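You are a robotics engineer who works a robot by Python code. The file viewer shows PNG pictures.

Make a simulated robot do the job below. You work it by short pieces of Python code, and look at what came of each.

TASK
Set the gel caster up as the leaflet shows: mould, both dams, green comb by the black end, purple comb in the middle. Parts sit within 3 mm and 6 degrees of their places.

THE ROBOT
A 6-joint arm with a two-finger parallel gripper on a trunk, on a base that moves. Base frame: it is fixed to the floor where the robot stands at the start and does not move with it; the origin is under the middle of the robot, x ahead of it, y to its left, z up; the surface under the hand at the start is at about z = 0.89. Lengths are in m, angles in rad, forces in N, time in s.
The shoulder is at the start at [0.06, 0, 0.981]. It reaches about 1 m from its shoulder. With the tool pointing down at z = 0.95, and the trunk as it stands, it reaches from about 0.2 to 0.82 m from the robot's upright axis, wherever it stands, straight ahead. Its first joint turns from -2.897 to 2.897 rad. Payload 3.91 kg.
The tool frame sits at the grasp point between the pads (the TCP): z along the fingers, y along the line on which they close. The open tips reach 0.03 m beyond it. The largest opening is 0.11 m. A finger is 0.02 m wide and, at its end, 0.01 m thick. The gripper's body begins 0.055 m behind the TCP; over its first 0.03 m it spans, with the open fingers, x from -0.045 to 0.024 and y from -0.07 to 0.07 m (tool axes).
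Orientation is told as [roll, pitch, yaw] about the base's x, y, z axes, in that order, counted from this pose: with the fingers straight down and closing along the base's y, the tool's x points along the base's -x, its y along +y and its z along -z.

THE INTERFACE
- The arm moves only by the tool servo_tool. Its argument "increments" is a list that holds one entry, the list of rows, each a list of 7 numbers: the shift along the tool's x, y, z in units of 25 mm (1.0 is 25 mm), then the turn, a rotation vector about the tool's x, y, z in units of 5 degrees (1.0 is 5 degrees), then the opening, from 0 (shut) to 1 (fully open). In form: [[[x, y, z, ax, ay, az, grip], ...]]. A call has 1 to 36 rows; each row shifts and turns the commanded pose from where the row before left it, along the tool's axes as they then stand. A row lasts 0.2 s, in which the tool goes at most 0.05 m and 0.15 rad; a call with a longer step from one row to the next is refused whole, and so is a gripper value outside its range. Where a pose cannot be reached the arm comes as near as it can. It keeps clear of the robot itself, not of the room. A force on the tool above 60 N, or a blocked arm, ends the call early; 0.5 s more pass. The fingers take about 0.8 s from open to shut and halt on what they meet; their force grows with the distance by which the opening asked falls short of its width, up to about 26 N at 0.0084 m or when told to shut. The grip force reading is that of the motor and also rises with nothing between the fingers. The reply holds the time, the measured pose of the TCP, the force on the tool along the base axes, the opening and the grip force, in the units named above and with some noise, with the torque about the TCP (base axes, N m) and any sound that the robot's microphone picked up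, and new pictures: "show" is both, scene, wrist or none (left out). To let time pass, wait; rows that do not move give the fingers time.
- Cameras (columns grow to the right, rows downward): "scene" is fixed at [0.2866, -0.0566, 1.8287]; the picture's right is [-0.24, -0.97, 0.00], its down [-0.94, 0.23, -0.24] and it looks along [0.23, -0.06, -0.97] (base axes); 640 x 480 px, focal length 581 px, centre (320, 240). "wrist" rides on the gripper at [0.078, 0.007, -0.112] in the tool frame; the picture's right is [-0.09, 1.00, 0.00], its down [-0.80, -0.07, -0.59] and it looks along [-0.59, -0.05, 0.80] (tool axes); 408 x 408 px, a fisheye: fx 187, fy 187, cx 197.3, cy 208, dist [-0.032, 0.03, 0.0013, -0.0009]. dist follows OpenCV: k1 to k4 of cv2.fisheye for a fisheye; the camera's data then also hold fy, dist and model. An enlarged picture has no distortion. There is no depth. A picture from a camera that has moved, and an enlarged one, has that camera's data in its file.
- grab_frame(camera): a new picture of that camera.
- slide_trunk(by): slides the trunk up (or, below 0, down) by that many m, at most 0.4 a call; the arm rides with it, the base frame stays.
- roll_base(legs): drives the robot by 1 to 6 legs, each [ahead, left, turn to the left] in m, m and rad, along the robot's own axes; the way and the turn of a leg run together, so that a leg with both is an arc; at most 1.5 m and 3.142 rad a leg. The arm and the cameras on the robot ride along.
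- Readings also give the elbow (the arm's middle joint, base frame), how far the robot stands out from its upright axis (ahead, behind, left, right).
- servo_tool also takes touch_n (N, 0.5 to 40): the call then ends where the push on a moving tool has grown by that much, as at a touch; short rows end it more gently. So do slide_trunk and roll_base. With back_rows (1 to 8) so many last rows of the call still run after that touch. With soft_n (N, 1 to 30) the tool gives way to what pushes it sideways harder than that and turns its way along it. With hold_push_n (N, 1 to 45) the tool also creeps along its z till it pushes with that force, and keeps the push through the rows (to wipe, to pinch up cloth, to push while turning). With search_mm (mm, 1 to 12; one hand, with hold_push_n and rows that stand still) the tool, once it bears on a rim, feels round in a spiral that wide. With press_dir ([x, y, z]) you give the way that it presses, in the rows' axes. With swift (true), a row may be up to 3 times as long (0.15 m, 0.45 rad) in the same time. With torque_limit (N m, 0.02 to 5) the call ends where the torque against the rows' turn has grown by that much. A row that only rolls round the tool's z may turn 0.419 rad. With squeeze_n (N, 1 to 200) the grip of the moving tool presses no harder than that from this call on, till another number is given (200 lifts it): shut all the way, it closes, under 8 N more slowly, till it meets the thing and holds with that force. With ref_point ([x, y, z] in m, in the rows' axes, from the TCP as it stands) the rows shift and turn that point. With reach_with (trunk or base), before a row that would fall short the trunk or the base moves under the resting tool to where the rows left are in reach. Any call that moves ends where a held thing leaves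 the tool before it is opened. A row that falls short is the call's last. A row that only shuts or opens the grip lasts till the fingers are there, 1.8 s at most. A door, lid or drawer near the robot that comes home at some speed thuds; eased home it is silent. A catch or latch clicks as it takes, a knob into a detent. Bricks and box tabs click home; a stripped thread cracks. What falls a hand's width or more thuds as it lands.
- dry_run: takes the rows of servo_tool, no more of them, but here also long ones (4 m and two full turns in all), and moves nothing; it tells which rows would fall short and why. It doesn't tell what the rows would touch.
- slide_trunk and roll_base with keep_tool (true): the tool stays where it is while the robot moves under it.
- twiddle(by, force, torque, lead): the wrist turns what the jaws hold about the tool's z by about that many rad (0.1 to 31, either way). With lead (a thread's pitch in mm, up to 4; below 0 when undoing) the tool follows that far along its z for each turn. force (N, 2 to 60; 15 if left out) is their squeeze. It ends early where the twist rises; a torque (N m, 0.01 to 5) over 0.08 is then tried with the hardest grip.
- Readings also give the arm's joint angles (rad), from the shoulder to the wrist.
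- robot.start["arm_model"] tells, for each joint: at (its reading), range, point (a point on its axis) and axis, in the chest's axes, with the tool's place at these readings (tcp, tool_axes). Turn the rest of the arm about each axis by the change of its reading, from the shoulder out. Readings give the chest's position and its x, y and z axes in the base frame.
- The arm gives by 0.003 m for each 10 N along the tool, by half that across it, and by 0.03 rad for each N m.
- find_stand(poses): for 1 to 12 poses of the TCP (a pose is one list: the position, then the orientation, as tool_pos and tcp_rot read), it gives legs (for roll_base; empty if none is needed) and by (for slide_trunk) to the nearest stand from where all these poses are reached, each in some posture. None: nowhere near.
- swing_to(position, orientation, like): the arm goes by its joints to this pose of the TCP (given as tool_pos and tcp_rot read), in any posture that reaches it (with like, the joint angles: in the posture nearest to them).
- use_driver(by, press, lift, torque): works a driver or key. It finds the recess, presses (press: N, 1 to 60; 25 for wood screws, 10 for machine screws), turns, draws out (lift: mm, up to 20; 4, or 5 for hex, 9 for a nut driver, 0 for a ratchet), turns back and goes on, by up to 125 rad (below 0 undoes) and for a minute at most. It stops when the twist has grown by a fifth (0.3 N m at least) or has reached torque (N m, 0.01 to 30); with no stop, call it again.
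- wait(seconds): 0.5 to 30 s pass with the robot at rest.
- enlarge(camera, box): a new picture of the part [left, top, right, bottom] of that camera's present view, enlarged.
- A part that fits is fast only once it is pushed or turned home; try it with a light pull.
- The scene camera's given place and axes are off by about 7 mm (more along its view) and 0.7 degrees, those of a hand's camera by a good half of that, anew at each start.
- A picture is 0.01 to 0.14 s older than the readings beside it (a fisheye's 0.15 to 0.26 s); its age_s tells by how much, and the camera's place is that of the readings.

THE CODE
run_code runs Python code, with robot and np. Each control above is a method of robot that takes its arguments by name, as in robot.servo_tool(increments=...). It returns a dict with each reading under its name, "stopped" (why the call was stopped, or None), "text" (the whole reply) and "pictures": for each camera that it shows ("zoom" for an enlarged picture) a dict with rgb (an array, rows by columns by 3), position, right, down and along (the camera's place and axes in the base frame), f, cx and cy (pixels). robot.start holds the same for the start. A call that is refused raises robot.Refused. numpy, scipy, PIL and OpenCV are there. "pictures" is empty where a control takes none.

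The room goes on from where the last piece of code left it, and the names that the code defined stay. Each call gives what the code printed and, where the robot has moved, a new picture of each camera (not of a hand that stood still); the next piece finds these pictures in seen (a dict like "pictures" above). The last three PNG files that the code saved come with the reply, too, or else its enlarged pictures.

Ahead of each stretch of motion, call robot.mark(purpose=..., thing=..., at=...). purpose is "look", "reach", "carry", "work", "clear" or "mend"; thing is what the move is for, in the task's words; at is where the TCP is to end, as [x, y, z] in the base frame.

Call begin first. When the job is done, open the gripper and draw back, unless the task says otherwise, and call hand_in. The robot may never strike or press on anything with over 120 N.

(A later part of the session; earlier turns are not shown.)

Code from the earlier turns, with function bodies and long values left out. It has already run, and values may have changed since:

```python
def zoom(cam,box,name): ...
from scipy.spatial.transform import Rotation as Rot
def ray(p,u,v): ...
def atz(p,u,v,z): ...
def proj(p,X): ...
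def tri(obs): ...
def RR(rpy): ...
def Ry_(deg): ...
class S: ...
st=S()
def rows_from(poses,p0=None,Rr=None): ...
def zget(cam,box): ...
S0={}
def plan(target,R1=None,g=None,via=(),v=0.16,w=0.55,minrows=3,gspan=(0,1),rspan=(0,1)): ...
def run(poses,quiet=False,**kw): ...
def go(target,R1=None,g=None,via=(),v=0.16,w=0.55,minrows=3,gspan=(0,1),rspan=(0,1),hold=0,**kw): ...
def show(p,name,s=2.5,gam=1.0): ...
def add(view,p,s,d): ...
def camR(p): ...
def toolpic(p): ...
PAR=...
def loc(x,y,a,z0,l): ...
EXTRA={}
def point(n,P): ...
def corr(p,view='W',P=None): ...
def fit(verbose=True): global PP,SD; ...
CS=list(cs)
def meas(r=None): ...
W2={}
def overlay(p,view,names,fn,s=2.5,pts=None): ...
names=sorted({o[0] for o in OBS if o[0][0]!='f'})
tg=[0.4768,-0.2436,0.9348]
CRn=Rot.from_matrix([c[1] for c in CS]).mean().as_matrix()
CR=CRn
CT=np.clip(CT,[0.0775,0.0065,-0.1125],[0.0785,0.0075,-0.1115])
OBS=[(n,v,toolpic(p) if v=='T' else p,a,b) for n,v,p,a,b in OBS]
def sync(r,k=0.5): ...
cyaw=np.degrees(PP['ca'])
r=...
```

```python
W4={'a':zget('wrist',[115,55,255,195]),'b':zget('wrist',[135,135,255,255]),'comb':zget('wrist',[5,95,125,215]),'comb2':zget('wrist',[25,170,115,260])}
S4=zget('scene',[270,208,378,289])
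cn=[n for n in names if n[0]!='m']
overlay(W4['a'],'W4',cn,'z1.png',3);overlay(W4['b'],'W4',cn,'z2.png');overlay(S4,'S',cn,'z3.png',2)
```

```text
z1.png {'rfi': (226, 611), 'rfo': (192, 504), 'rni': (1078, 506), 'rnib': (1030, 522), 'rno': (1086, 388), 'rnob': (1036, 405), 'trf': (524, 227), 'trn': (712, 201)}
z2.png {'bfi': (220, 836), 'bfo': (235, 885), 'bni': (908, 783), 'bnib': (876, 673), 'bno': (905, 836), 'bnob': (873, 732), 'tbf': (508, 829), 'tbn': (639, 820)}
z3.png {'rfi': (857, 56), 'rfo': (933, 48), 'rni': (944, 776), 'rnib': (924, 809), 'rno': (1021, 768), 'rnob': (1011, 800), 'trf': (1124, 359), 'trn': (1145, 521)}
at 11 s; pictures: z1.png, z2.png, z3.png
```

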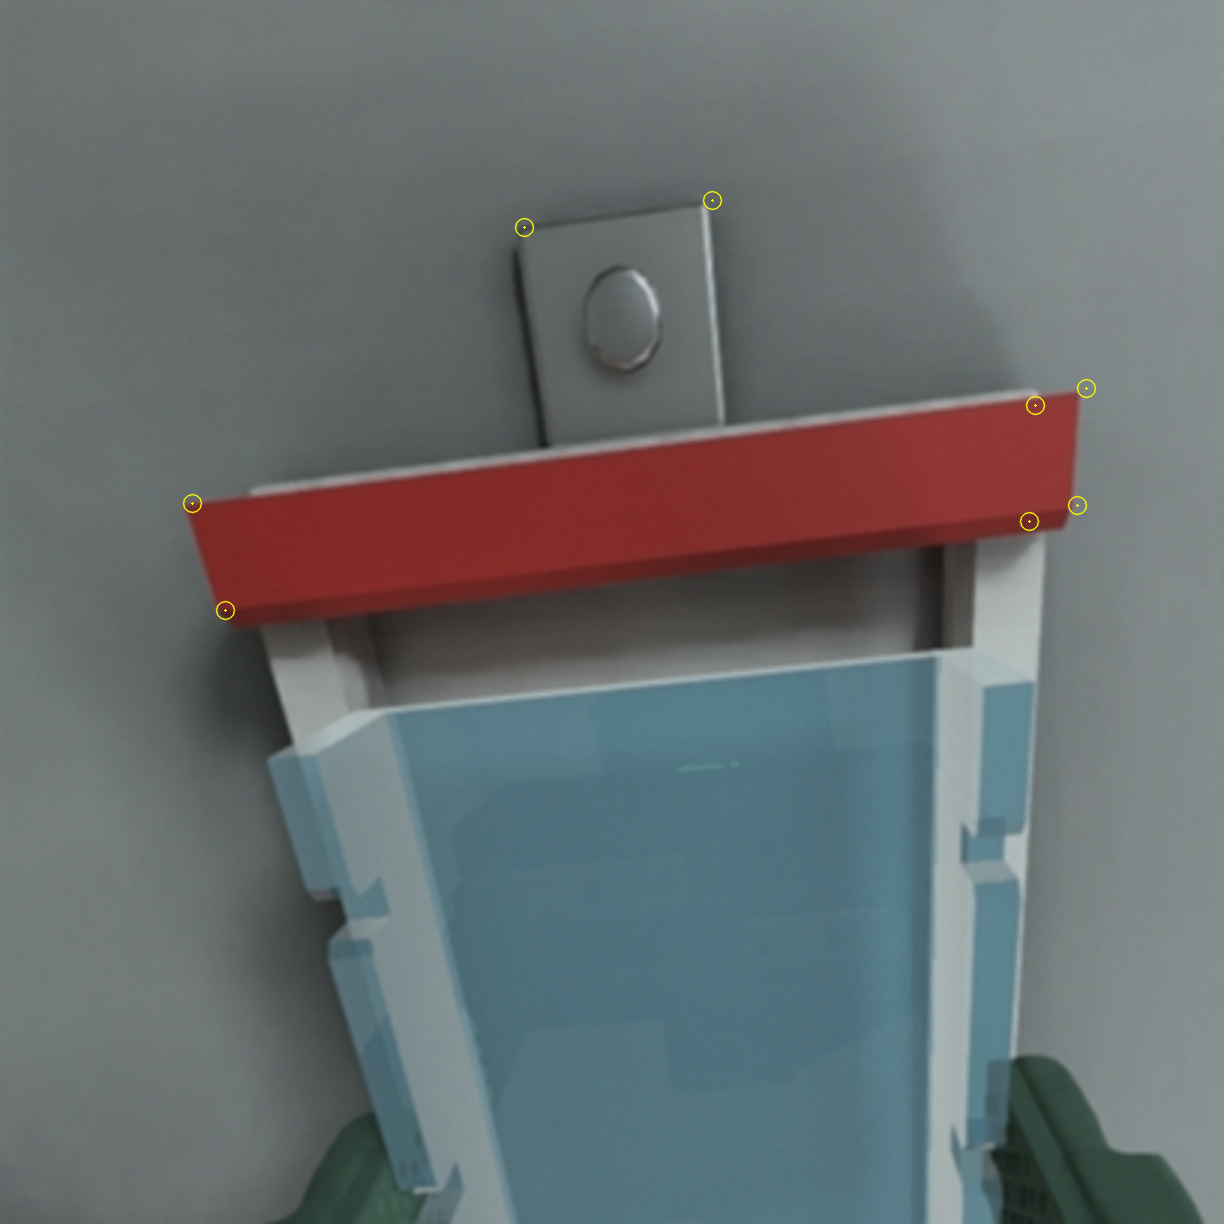

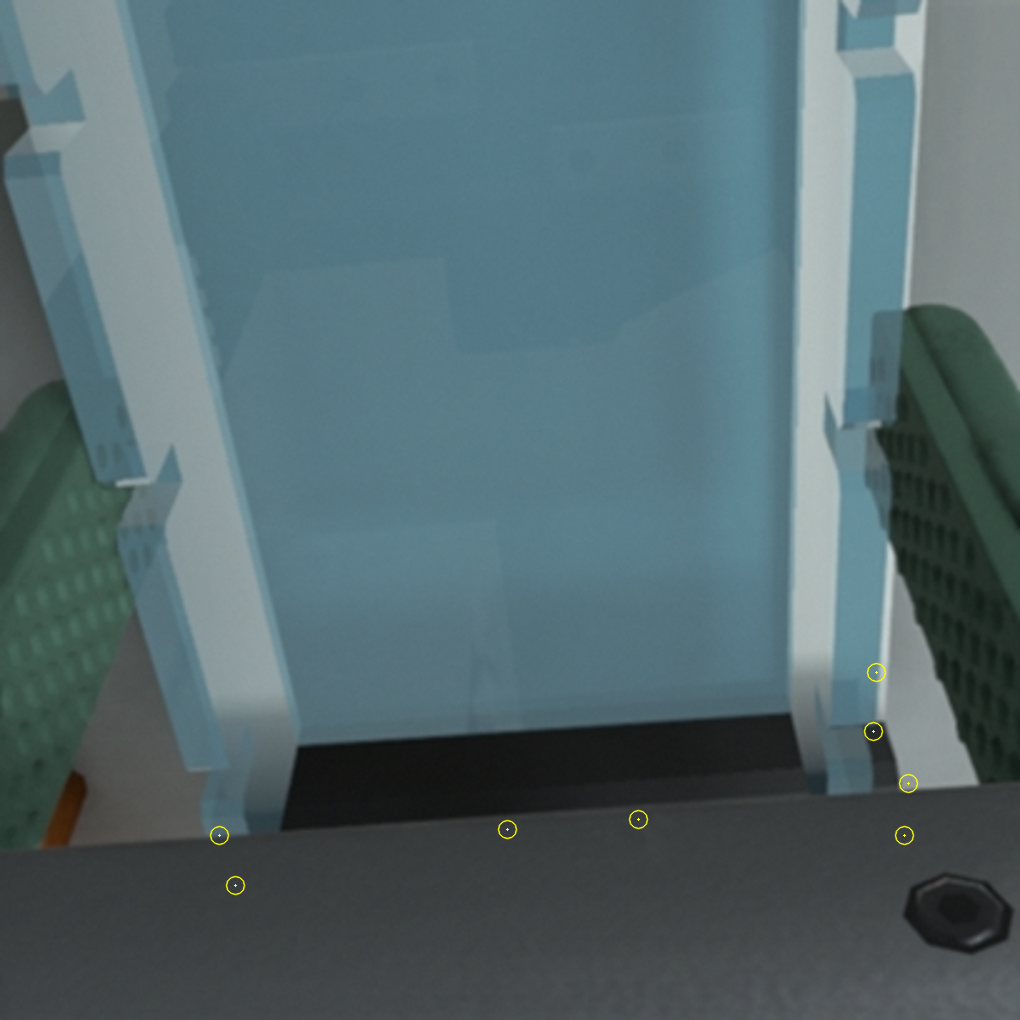

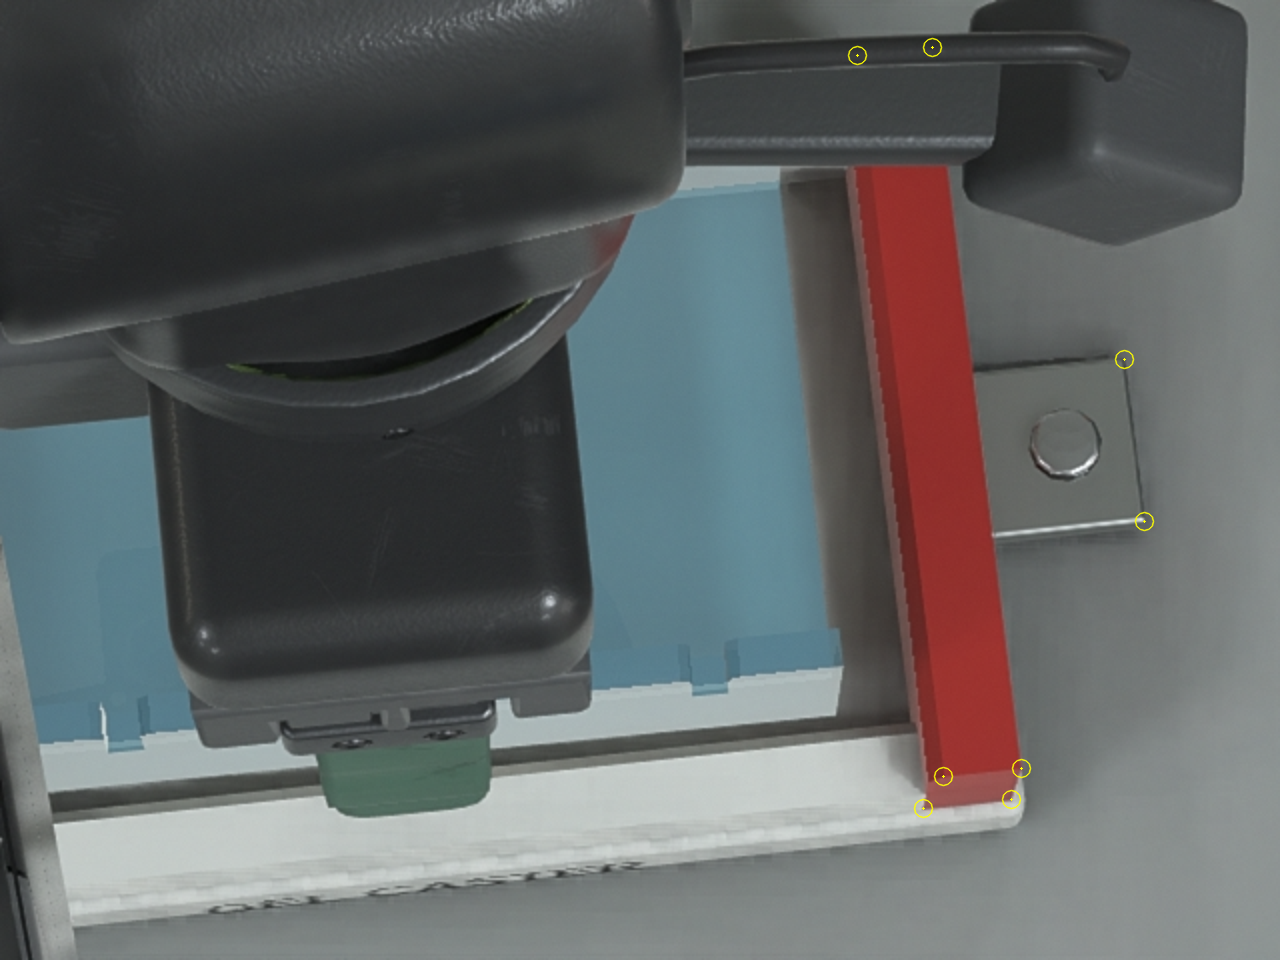

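```python
def viewprior(v,t=0.0009,r=0.0025):
    for i in range(3): PAR[f'{v}_t{i}']=(0,t);PAR[f'{v}_r{i}']=(0,r)
for v in ['W0','W1','W2','W4']: viewprior(v)
add('W4',W4['a'],3,{'rfo':(186,505),'rfi':(220,612),'rno':(1080,391),'rni':(1071,507),'trf':(519,229),'trn':(707,204)})
def cas(l,P=None):
    P=PP if P is None else P; return loc(P['cx'],P['cy'],P['ca'],P['z0'],l)
def tocas(X,P=None):
    P=PP if P is None else P; d=np.array(X)-[P['cx'],P['cy'],P['z0']]; return loc(0,0,-P['ca'],0,d)
def body(b,init,tilt=0.02,zs=1):
    for k,v,s in zip(['x','y','z','r0','r1','r2'],[*init[:3],0,0,init[3]],[1,1,zs,tilt,tilt,1]): PAR[b+k]=(v,s)
def bpt(b,f):
    return lambda P: cas(Rot.from_euler('xyz',[P[b+'r0'],P[b+'r1'],P[b+'r2']]).apply(f(P))+[P[b+'x'],P[b+'y'],P[b+'z']],P)
PAR['mf']=(0.004,0.001)
def mouldpts(b):
    for sx,a in((1,'f'),(-1,'n')):
        for sy,c in((1,'b'),(-1,'r')):
            EXTRA[b+c+a+'o']=bpt(b,lambda P,sx=sx,sy=sy:[sx*P['mw'],sy*P['ml'],P['mh']])
            EXTRA[b+c+a+'i']=bpt(b,lambda P,sx=sx,sy=sy:[sx*P['mwi'],sy*P['ml'],P['mh']])
            EXTRA[b+c+a+'b']=bpt(b,lambda P,sx=sx,sy=sy:[sx*P['mw'],sy*P['ml'],0])
            EXTRA[b+c+a+'f']=bpt(b,lambda P,sx=sx,sy=sy:[sx*P['mwi'],sy*P['ml'],P['mf']])
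body('H',[0,0,0.032,0]); mouldpts('H')
add('W4',W4['a'],3,{'Hrfo':(268,759),'Hrfi':(317,752),'Hrno':(1034,680),'Hrni':(983,685),'Hrnb':(973,647),'Hrff':(388,714),'Hrnf':(938,657)})
add('W4',W4['b'],2.5,{'Hbff':(298,746),'Hbnf':(790,713)})
add('S',S4,2,{'Hrno':(843,666),'Hrni':(839,628),'Hrnb':(836,714)})
fit()
show(W4['comb'],'z1.png');show(W4['comb2'],'z2.png')
lf=zget('wrist',[0,170,130,340]); show(lf,'z3.png')
```

```text
rms 0.6147721861491671
 big bni W1 [ 3.149  -0.3032]
z0 886.8±1.3; cx 486.6±0.6; cy -75.9±0.6; ca -139.5±2.0; cw 49.9±0.2; cl 80.0±0.2; cli 69.7±0.2; ch 35.9±0.4; cb 12.3±0.5; clb 68.0±0.2; tw 11.6±0.1; tl 103.7±0.3; th 3.4±0.4; mx 476.8±0.7; my -243.1±0.8; ma -183.4±2.1; ml 55.0±0.2; mw 39.0±0.1; mwi 33.9±0.1; mh 31.8±0.4; fw 9.7±0.1; fx -0.0±0.3; fz 29.8±0.7; fy 55.1±0.3; St0 2.3±1.7; Sr0 -3.0±2.3; Wt0 4.0±0.3; Wr0 12.3±1.9; St1 9.0±2.2; Sr1 -4.0±1.8; Wt1 1.8±0.6; Wr1 -3.8±1.9; St2 6.8±2.5; Sr2 2.4±2.0; Wt2 6.2±0.9; Wr2 3.7±1.4; W1_t0 0.3±0.6; W1_r0 -0.3±1.7; W1_t1 -0.9±0.6; W1_r1 -0.2±1.8; W1_t2 -0.4±0.5; W1_r2 0.0±1.4; W0_t0 0.1±0.8; W0_r0 -2.6±1.9; W0_t1 0.1±0.8; W0_r1 0.3±2.0; W0_t2 0.7±0.9; W0_r2 -0.7±1.5; W2_t0 -0.1±0.6; W2_r0 0.4±1.7; W2_t1 0.7±0.7; W2_r1 -0.1±1.9; W2_t2 -0.2±0.6; W2_r2 1.1±1.4; W4_t0 -0.1±0.6; W4_r0 -0.8±2.1; W4_t1 0.1±0.7; W4_r1 2.0±2.2; W4_t2 0.1±0.6; W4_r2 0.0±1.6; mf 3.5±0.6; Hx -0.2±0.1; Hy -1.9±0.1; Hz 33.6±0.5; Hr0 2.5±3.7; Hr1 6.4±3.7; Hr2 -10.1±1.7
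at 11 s; pictures: z1.png, z2.png, z3.png
```

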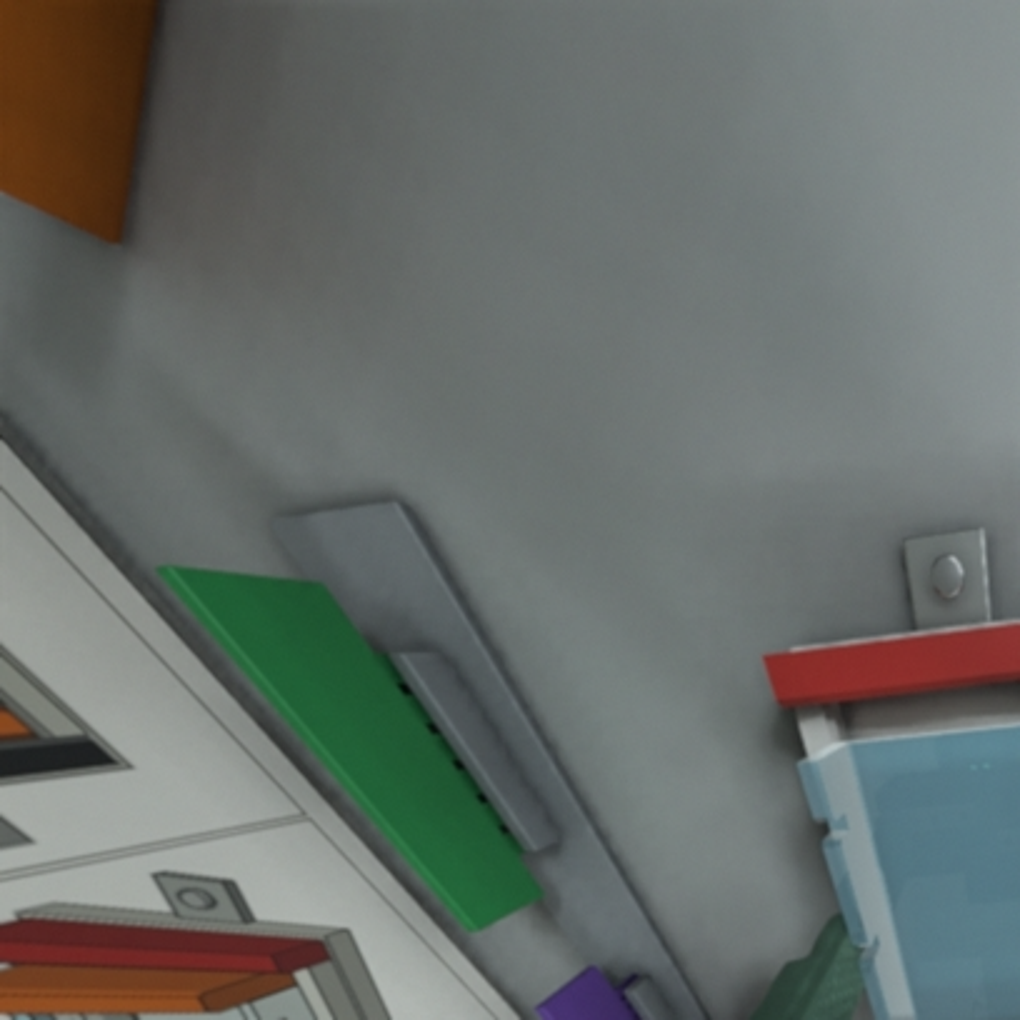

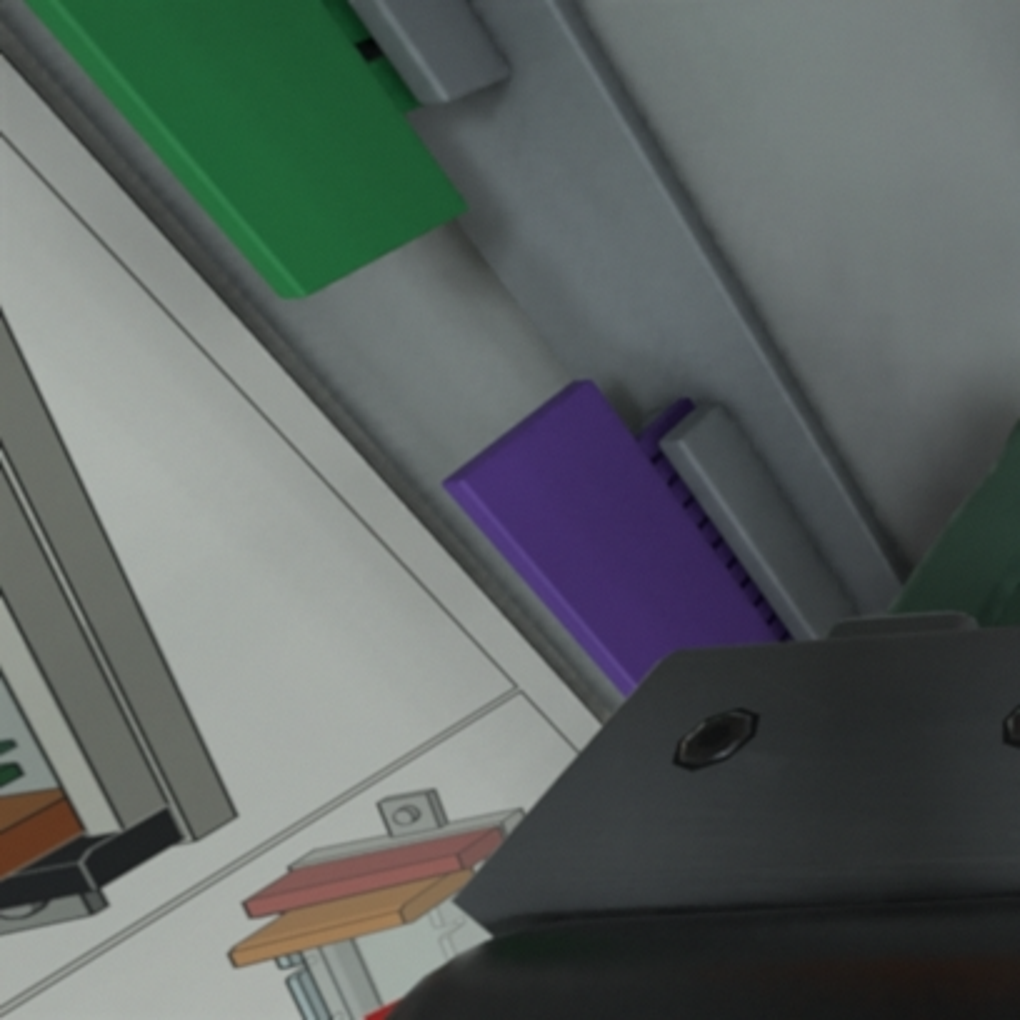

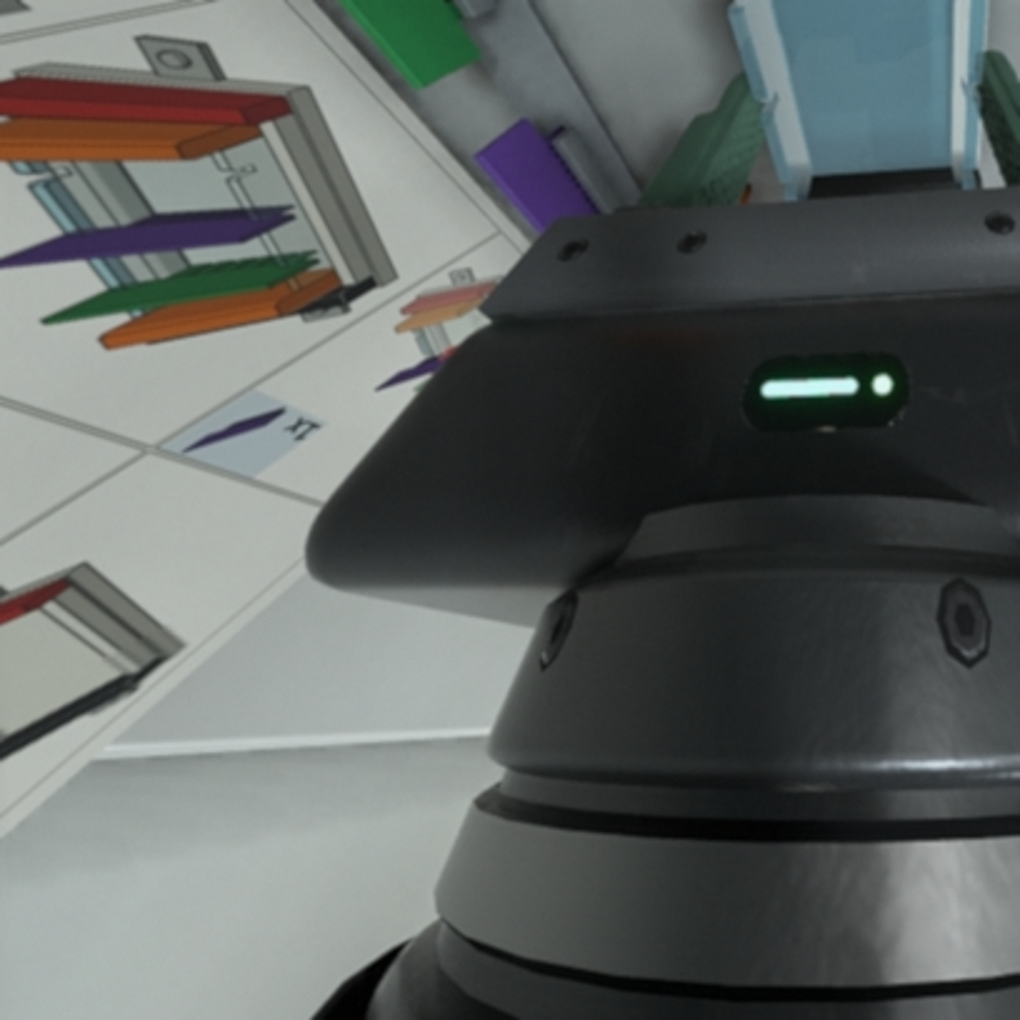

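```python
def cvec(x,y,z=0): return loc(0,0,PP['ca'],0,(x/1000,y/1000,z/1000))
def Rz(a): return Rot.from_rotvec([0,0,a]).as_matrix()
d=cvec(0.2,1.9)
tg=st.p+d+[0,0,-0.022]
robot.mark(purpose='carry',thing='mould',at=list(map(float,tg)))
r=go(tg,Rz(0.009)@st.R,via=[st.p+d+[0,0,-0.005]],rspan=(0,0.3),v=0.018,touch_n=4)
meas(r)
W5={'a':zget('wrist',[105,50,265,210]),'b':zget('wrist',[135,135,255,255])}
S5=zget('scene',[270,208,378,289])
body('G',[0,0,0.012,0]); mouldpts('G'); PP.update({k:PAR[k][0] for k in PAR if k not in PP})
gn=cn+[k for k in EXTRA if k[0]=='G']
overlay(W5['a'],'W5',gn,'z1.png',3);overlay(S5,'S',gn,'z3.png',2)
```

```text
t 12.9 stop None pos [ 0.4868 -0.0737  0.9482] err mm [-0.1053  0.3333  0.2   ] rpy deg [ 0.    0.   81.99] F [-0.9, 0.8, 1.6] T [0.16, 0.04, 0.0] w 0.0779 gf 15.5
cam-derived TCP [ 0.4861 -0.0746  0.9484] rpy deg [-0.22 -0.25 82.02] err mm [-0.8 -0.6  0.4]
z1.png {'rfi': (218, 605), 'rfo': (181, 497), 'rni': (1067, 509), 'rnib': (1014, 527), 'rno': (1079, 389), 'rnob': (1022, 412), 'trf': (519, 229), 'trn': (705, 204), 'Grfo': (326, 743), 'Grfi': (366, 738), 'Grfb': (399, 703), 'Grff': (426, 703), 'Grno': (976, 675), 'Grni': (932, 679), 'Grnb': (928, 647), 'Grnf': (896, 654)}
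z3.png {'rfi': (857, 55), 'rfo': (933, 48), 'rni': (944, 776), 'rnib': (924, 809), 'rno': (1021, 768), 'rnob': (1011, 800), 'trf': (1124, 359), 'trn': (1145, 521), 'Grfo': (760, 128), 'Grfi': (764, 164), 'Grfb': (756, 190), 'Grff': (760, 218), 'Gbnb': (13, 825), 'Gbnf': (7, 784), 'Grno': (826, 695), 'Grni': (821, 658), 'Grnb': (819, 740), 'Grnf': (816, 699)}
at 13 s; pictures: scene, wrist, z1.png, z3.png
```

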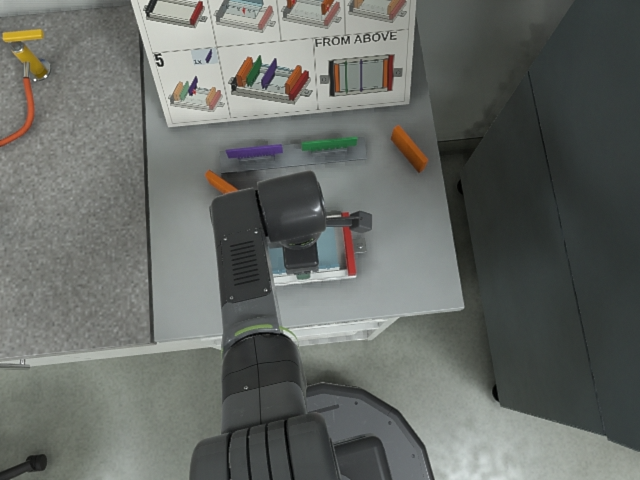

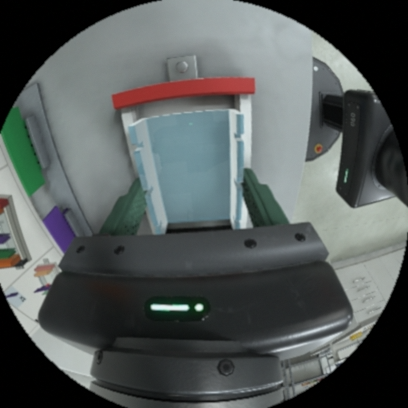

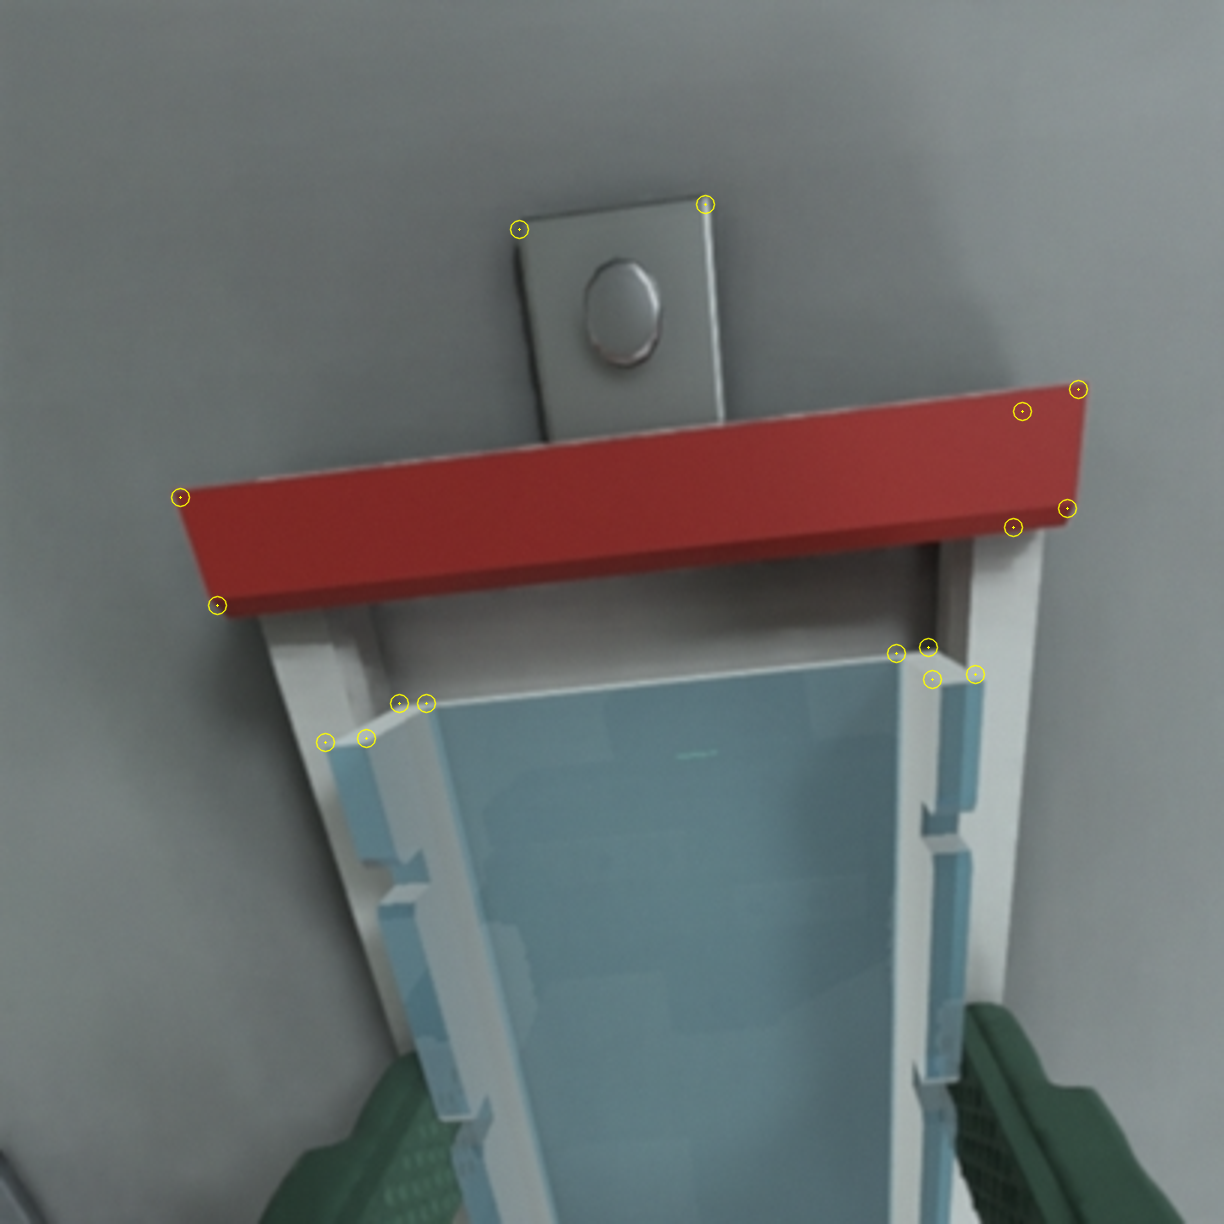

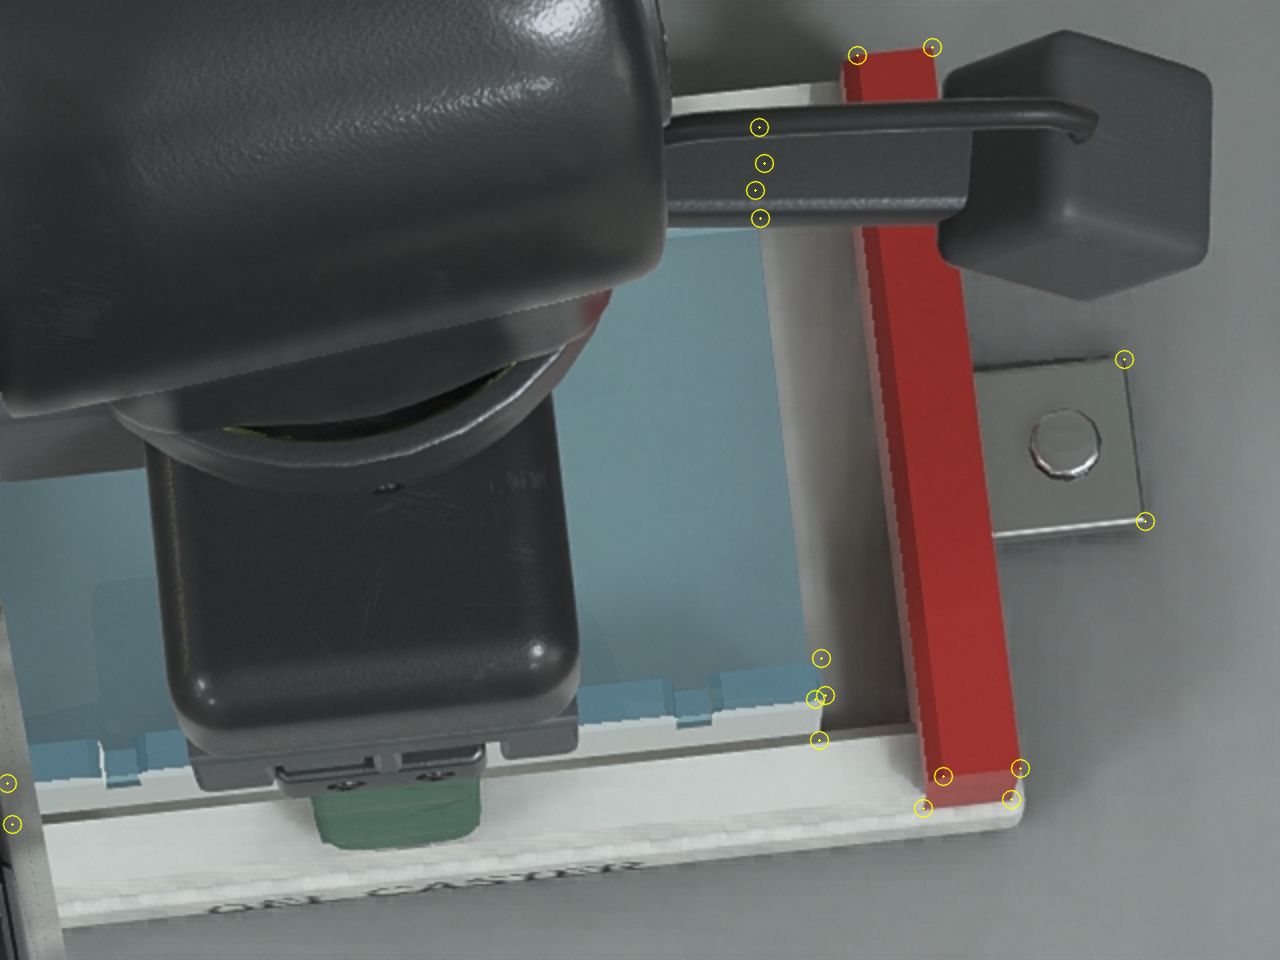

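```python
viewprior('W5')
add('W5',W5['a'],3,{'rfo':(175,492),'rfi':(213,601),'rno':(1087,383),'rni':(1076,503),'trf':(518,220),'trn':(709,195)})
add('W5',W5['a'],3,{'Grfo':(326,748),'Grfi':(367,743),'Grno':(984,680),'Grni':(940,684),'Grnb':(934,651),'Grff':(427,708),'Grnf':(901,660)})
add('S',S5,2,{'Grno':(824,702),'Grni':(819,665)})
fit()
overlay(W5['b'],'W5',gn,'z1.png')
show(S0['dam1'],'z2.png',2);show(S0['dam2'],'z3.png',2)
```

```text
rms 0.6188053104450797
 big bni W1 [ 3.2795 -0.2582]
z0 887.3±1.3; cx 486.6±0.6; cy -76.0±0.5; ca -139.9±2.0; cw 49.9±0.2; cl 79.9±0.2; cli 69.6±0.2; ch 35.9±0.4; cb 12.3±0.5; clb 68.0±0.2; tw 11.6±0.1; tl 103.6±0.3; th 3.4±0.4; mx 476.7±0.6; my -243.0±0.7; ma -183.8±2.1; ml 55.0±0.2; mw 38.9±0.1; mwi 33.9±0.1; mh 31.7±0.3; fw 9.7±0.1; fx -0.0±0.3; fz 29.8±0.7; fy 55.1±0.3; St0 1.4±1.7; Sr0 -3.5±2.3; Wt0 4.0±0.3; Wr0 11.9±1.8; St1 8.5±2.1; Sr1 -2.9±1.8; Wt1 1.7±0.6; Wr1 -4.2±1.9; St2 7.2±2.5; Sr2 2.7±1.9; Wt2 6.3±0.9; Wr2 3.5±1.3; W1_t0 0.3±0.6; W1_r0 0.1±1.7; W1_t1 -1.0±0.6; W1_r1 -0.1±1.8; W1_t2 -0.1±0.5; W1_r2 -0.2±1.3; W0_t0 0.1±0.8; W0_r0 -2.7±1.9; W0_t1 -0.1±0.8; W0_r1 0.3±1.9; W0_t2 0.7±0.9; W0_r2 -1.0±1.5; W2_t0 -0.2±0.6; W2_r0 0.8±1.7; W2_t1 0.7±0.7; W2_r1 0.0±1.9; W2_t2 0.2±0.5; W2_r2 0.9±1.3; W4_t0 -0.1±0.6; W4_r0 -1.2±2.0; W4_t1 0.1±0.6; W4_r1 2.7±2.3; W4_t2 0.5±0.5; W4_r2 -0.4±1.6; mf 3.5±0.5; Hx -0.2±0.1; Hy -1.9±0.1; Hz 33.5±0.5; Hr0 2.4±3.6; Hr1 7.1±3.7; Hr2 -10.3±1.7; Gx -0.3±0.2; Gy 0.8±0.2; Gz 12.4±0.6; Gr0 7.9±5.7; Gr1 -12.3±5.2; Gr2 1.1±2.4; W5_t0 0.0±0.6; W5_r0 0.8±2.1; W5_t1 0.1±0.6; W5_r1 -1.8±2.4; W5_t2 -1.4±0.6; W5_r2 1.1±1.6
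z1.png {'bfi': (177, 929), 'bfo': (194, 981), 'bni': (934, 885), 'bnib': (898, 755), 'bno': (928, 939), 'bnob': (893, 816), 'tbf': (495, 908), 'tbn': (637, 899), 'Gbfo': (228, 902), 'Gbfi': (269, 900), 'Gbfb': (266, 735), 'Gbff': (298, 749), 'Gbno': (871, 857), 'Gbni': (829, 860), 'Gbnb': (825, 693), 'Gbnf': (792, 712)}
at 13 s; pictures: z1.png, z2.png, z3.png
```

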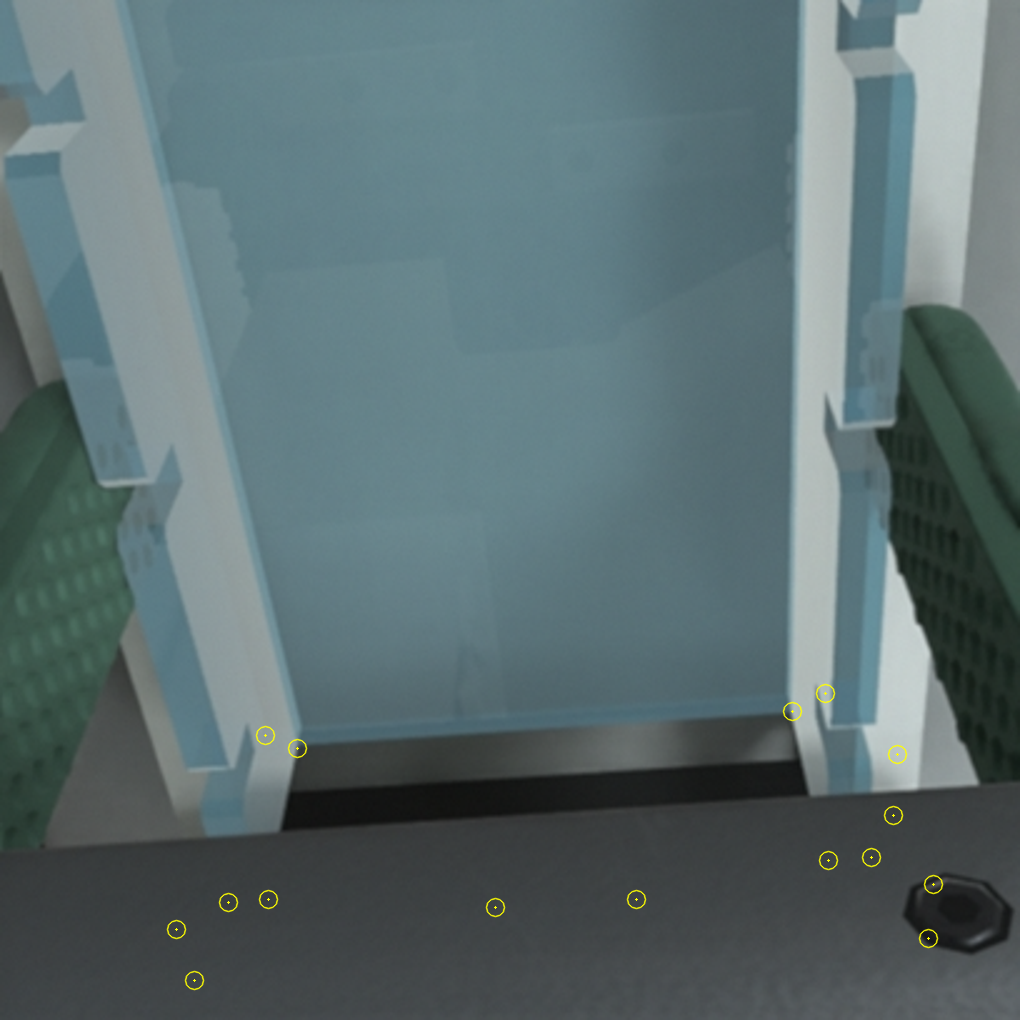

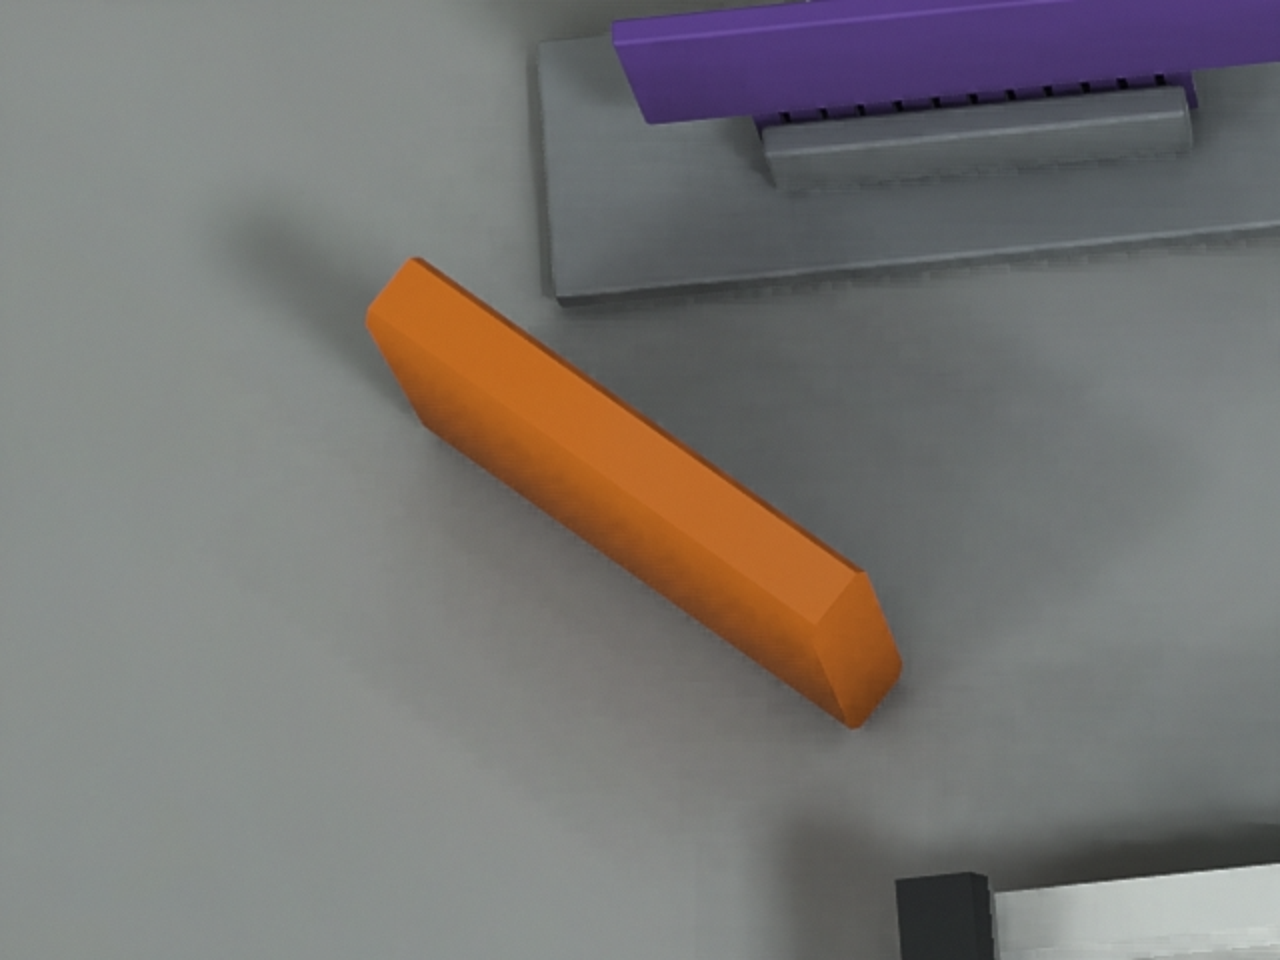

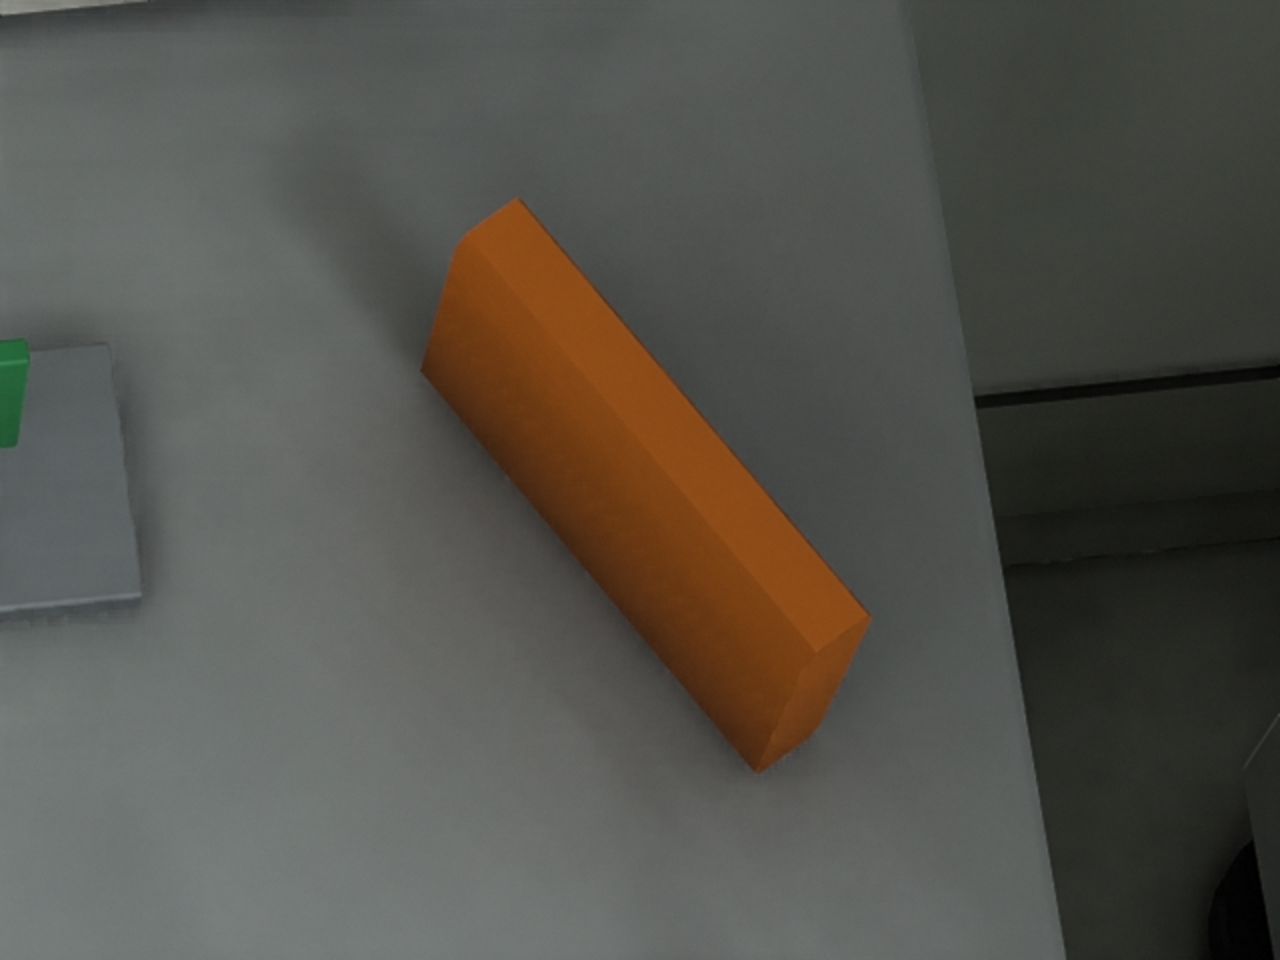

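```python
PAR.update({'dL':(0.039,1),'dT':(0.006,1),'dH':(0.045,1),'dc':(0.002,0.001),'dv':(0.003,0.002),'D1x':(0.61,1),'D1y':(0.02,1),'D1a':(0.7,1),'D2x':(0.61,1),'D2y':(-0.29,1),'D2a':(0.39,1)})
def daml(P,e,s,lv):
    sx=1 if e=='f' else -1; sy=1 if s=='l' else -1
    y=P['dT']-(P['dc'] if lv in '03' else 0); z={'0':0,'1':P['dv'],'2':P['dH']-P['dv'],'3':P['dH']}[lv]
    return [sx*P['dL'],sy*y,z]
for D in ('D1','D2'):
    for e in 'fn':
        for s in 'lr':
            for lv in '0123':
                EXTRA[D+e+s+lv]=lambda P,D=D,e=e,s=s,lv=lv: loc(P[D+'x'],P[D+'y'],P[D+'a'],P['z0'],daml(P,e,s,lv))
add('S',S0['dam1'],2,{'D1fr3':(412,258),'D1nr3':(857,571),'D1nl3':(818,623),'D1nr2':(866,574),'D1fr2':(420,259),'D1fl2':(366,322),'D1nl1':(849,725),'D1nr1':(903,664),'D1fl1':(424,426)})
add('S',S0['dam2'],2,{'D2fl3':(467,232),'D2fr3':(517,198),'D2nr3':(866,616),'D2nl3':(817,651),'D2fl2':(455,250),'D2nl1':(757,773),'D2fl1':(421,372)})
fit(False); print({k:round(PP[k]*1000,1) for k in PP if k[0] in 'dD'})
show(S0['pur'],'z1.png',2);show(S0['grn'],'z2.png',2)
```

```text
rms 0.693289335857437
 big bni W1 [ 3.2241 -0.2751]
 big D1fr3 S [-2.636  -0.4726]
 big D1nl1 S [3.2282 2.0913]
{'dL': np.float64(38.5), 'dT': np.float64(5.8), 'dH': np.float64(48.7), 'dc': np.float64(1.4), 'dv': np.float64(3.5), 'D1x': np.float64(613.1), 'D1y': np.float64(19.4), 'D1a': np.float64(699.8), 'D2x': np.float64(608.7), 'D2y': np.float64(-288.9), 'D2a': np.float64(394.1)}
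at 13 s; pictures: z1.png, z2.png
```

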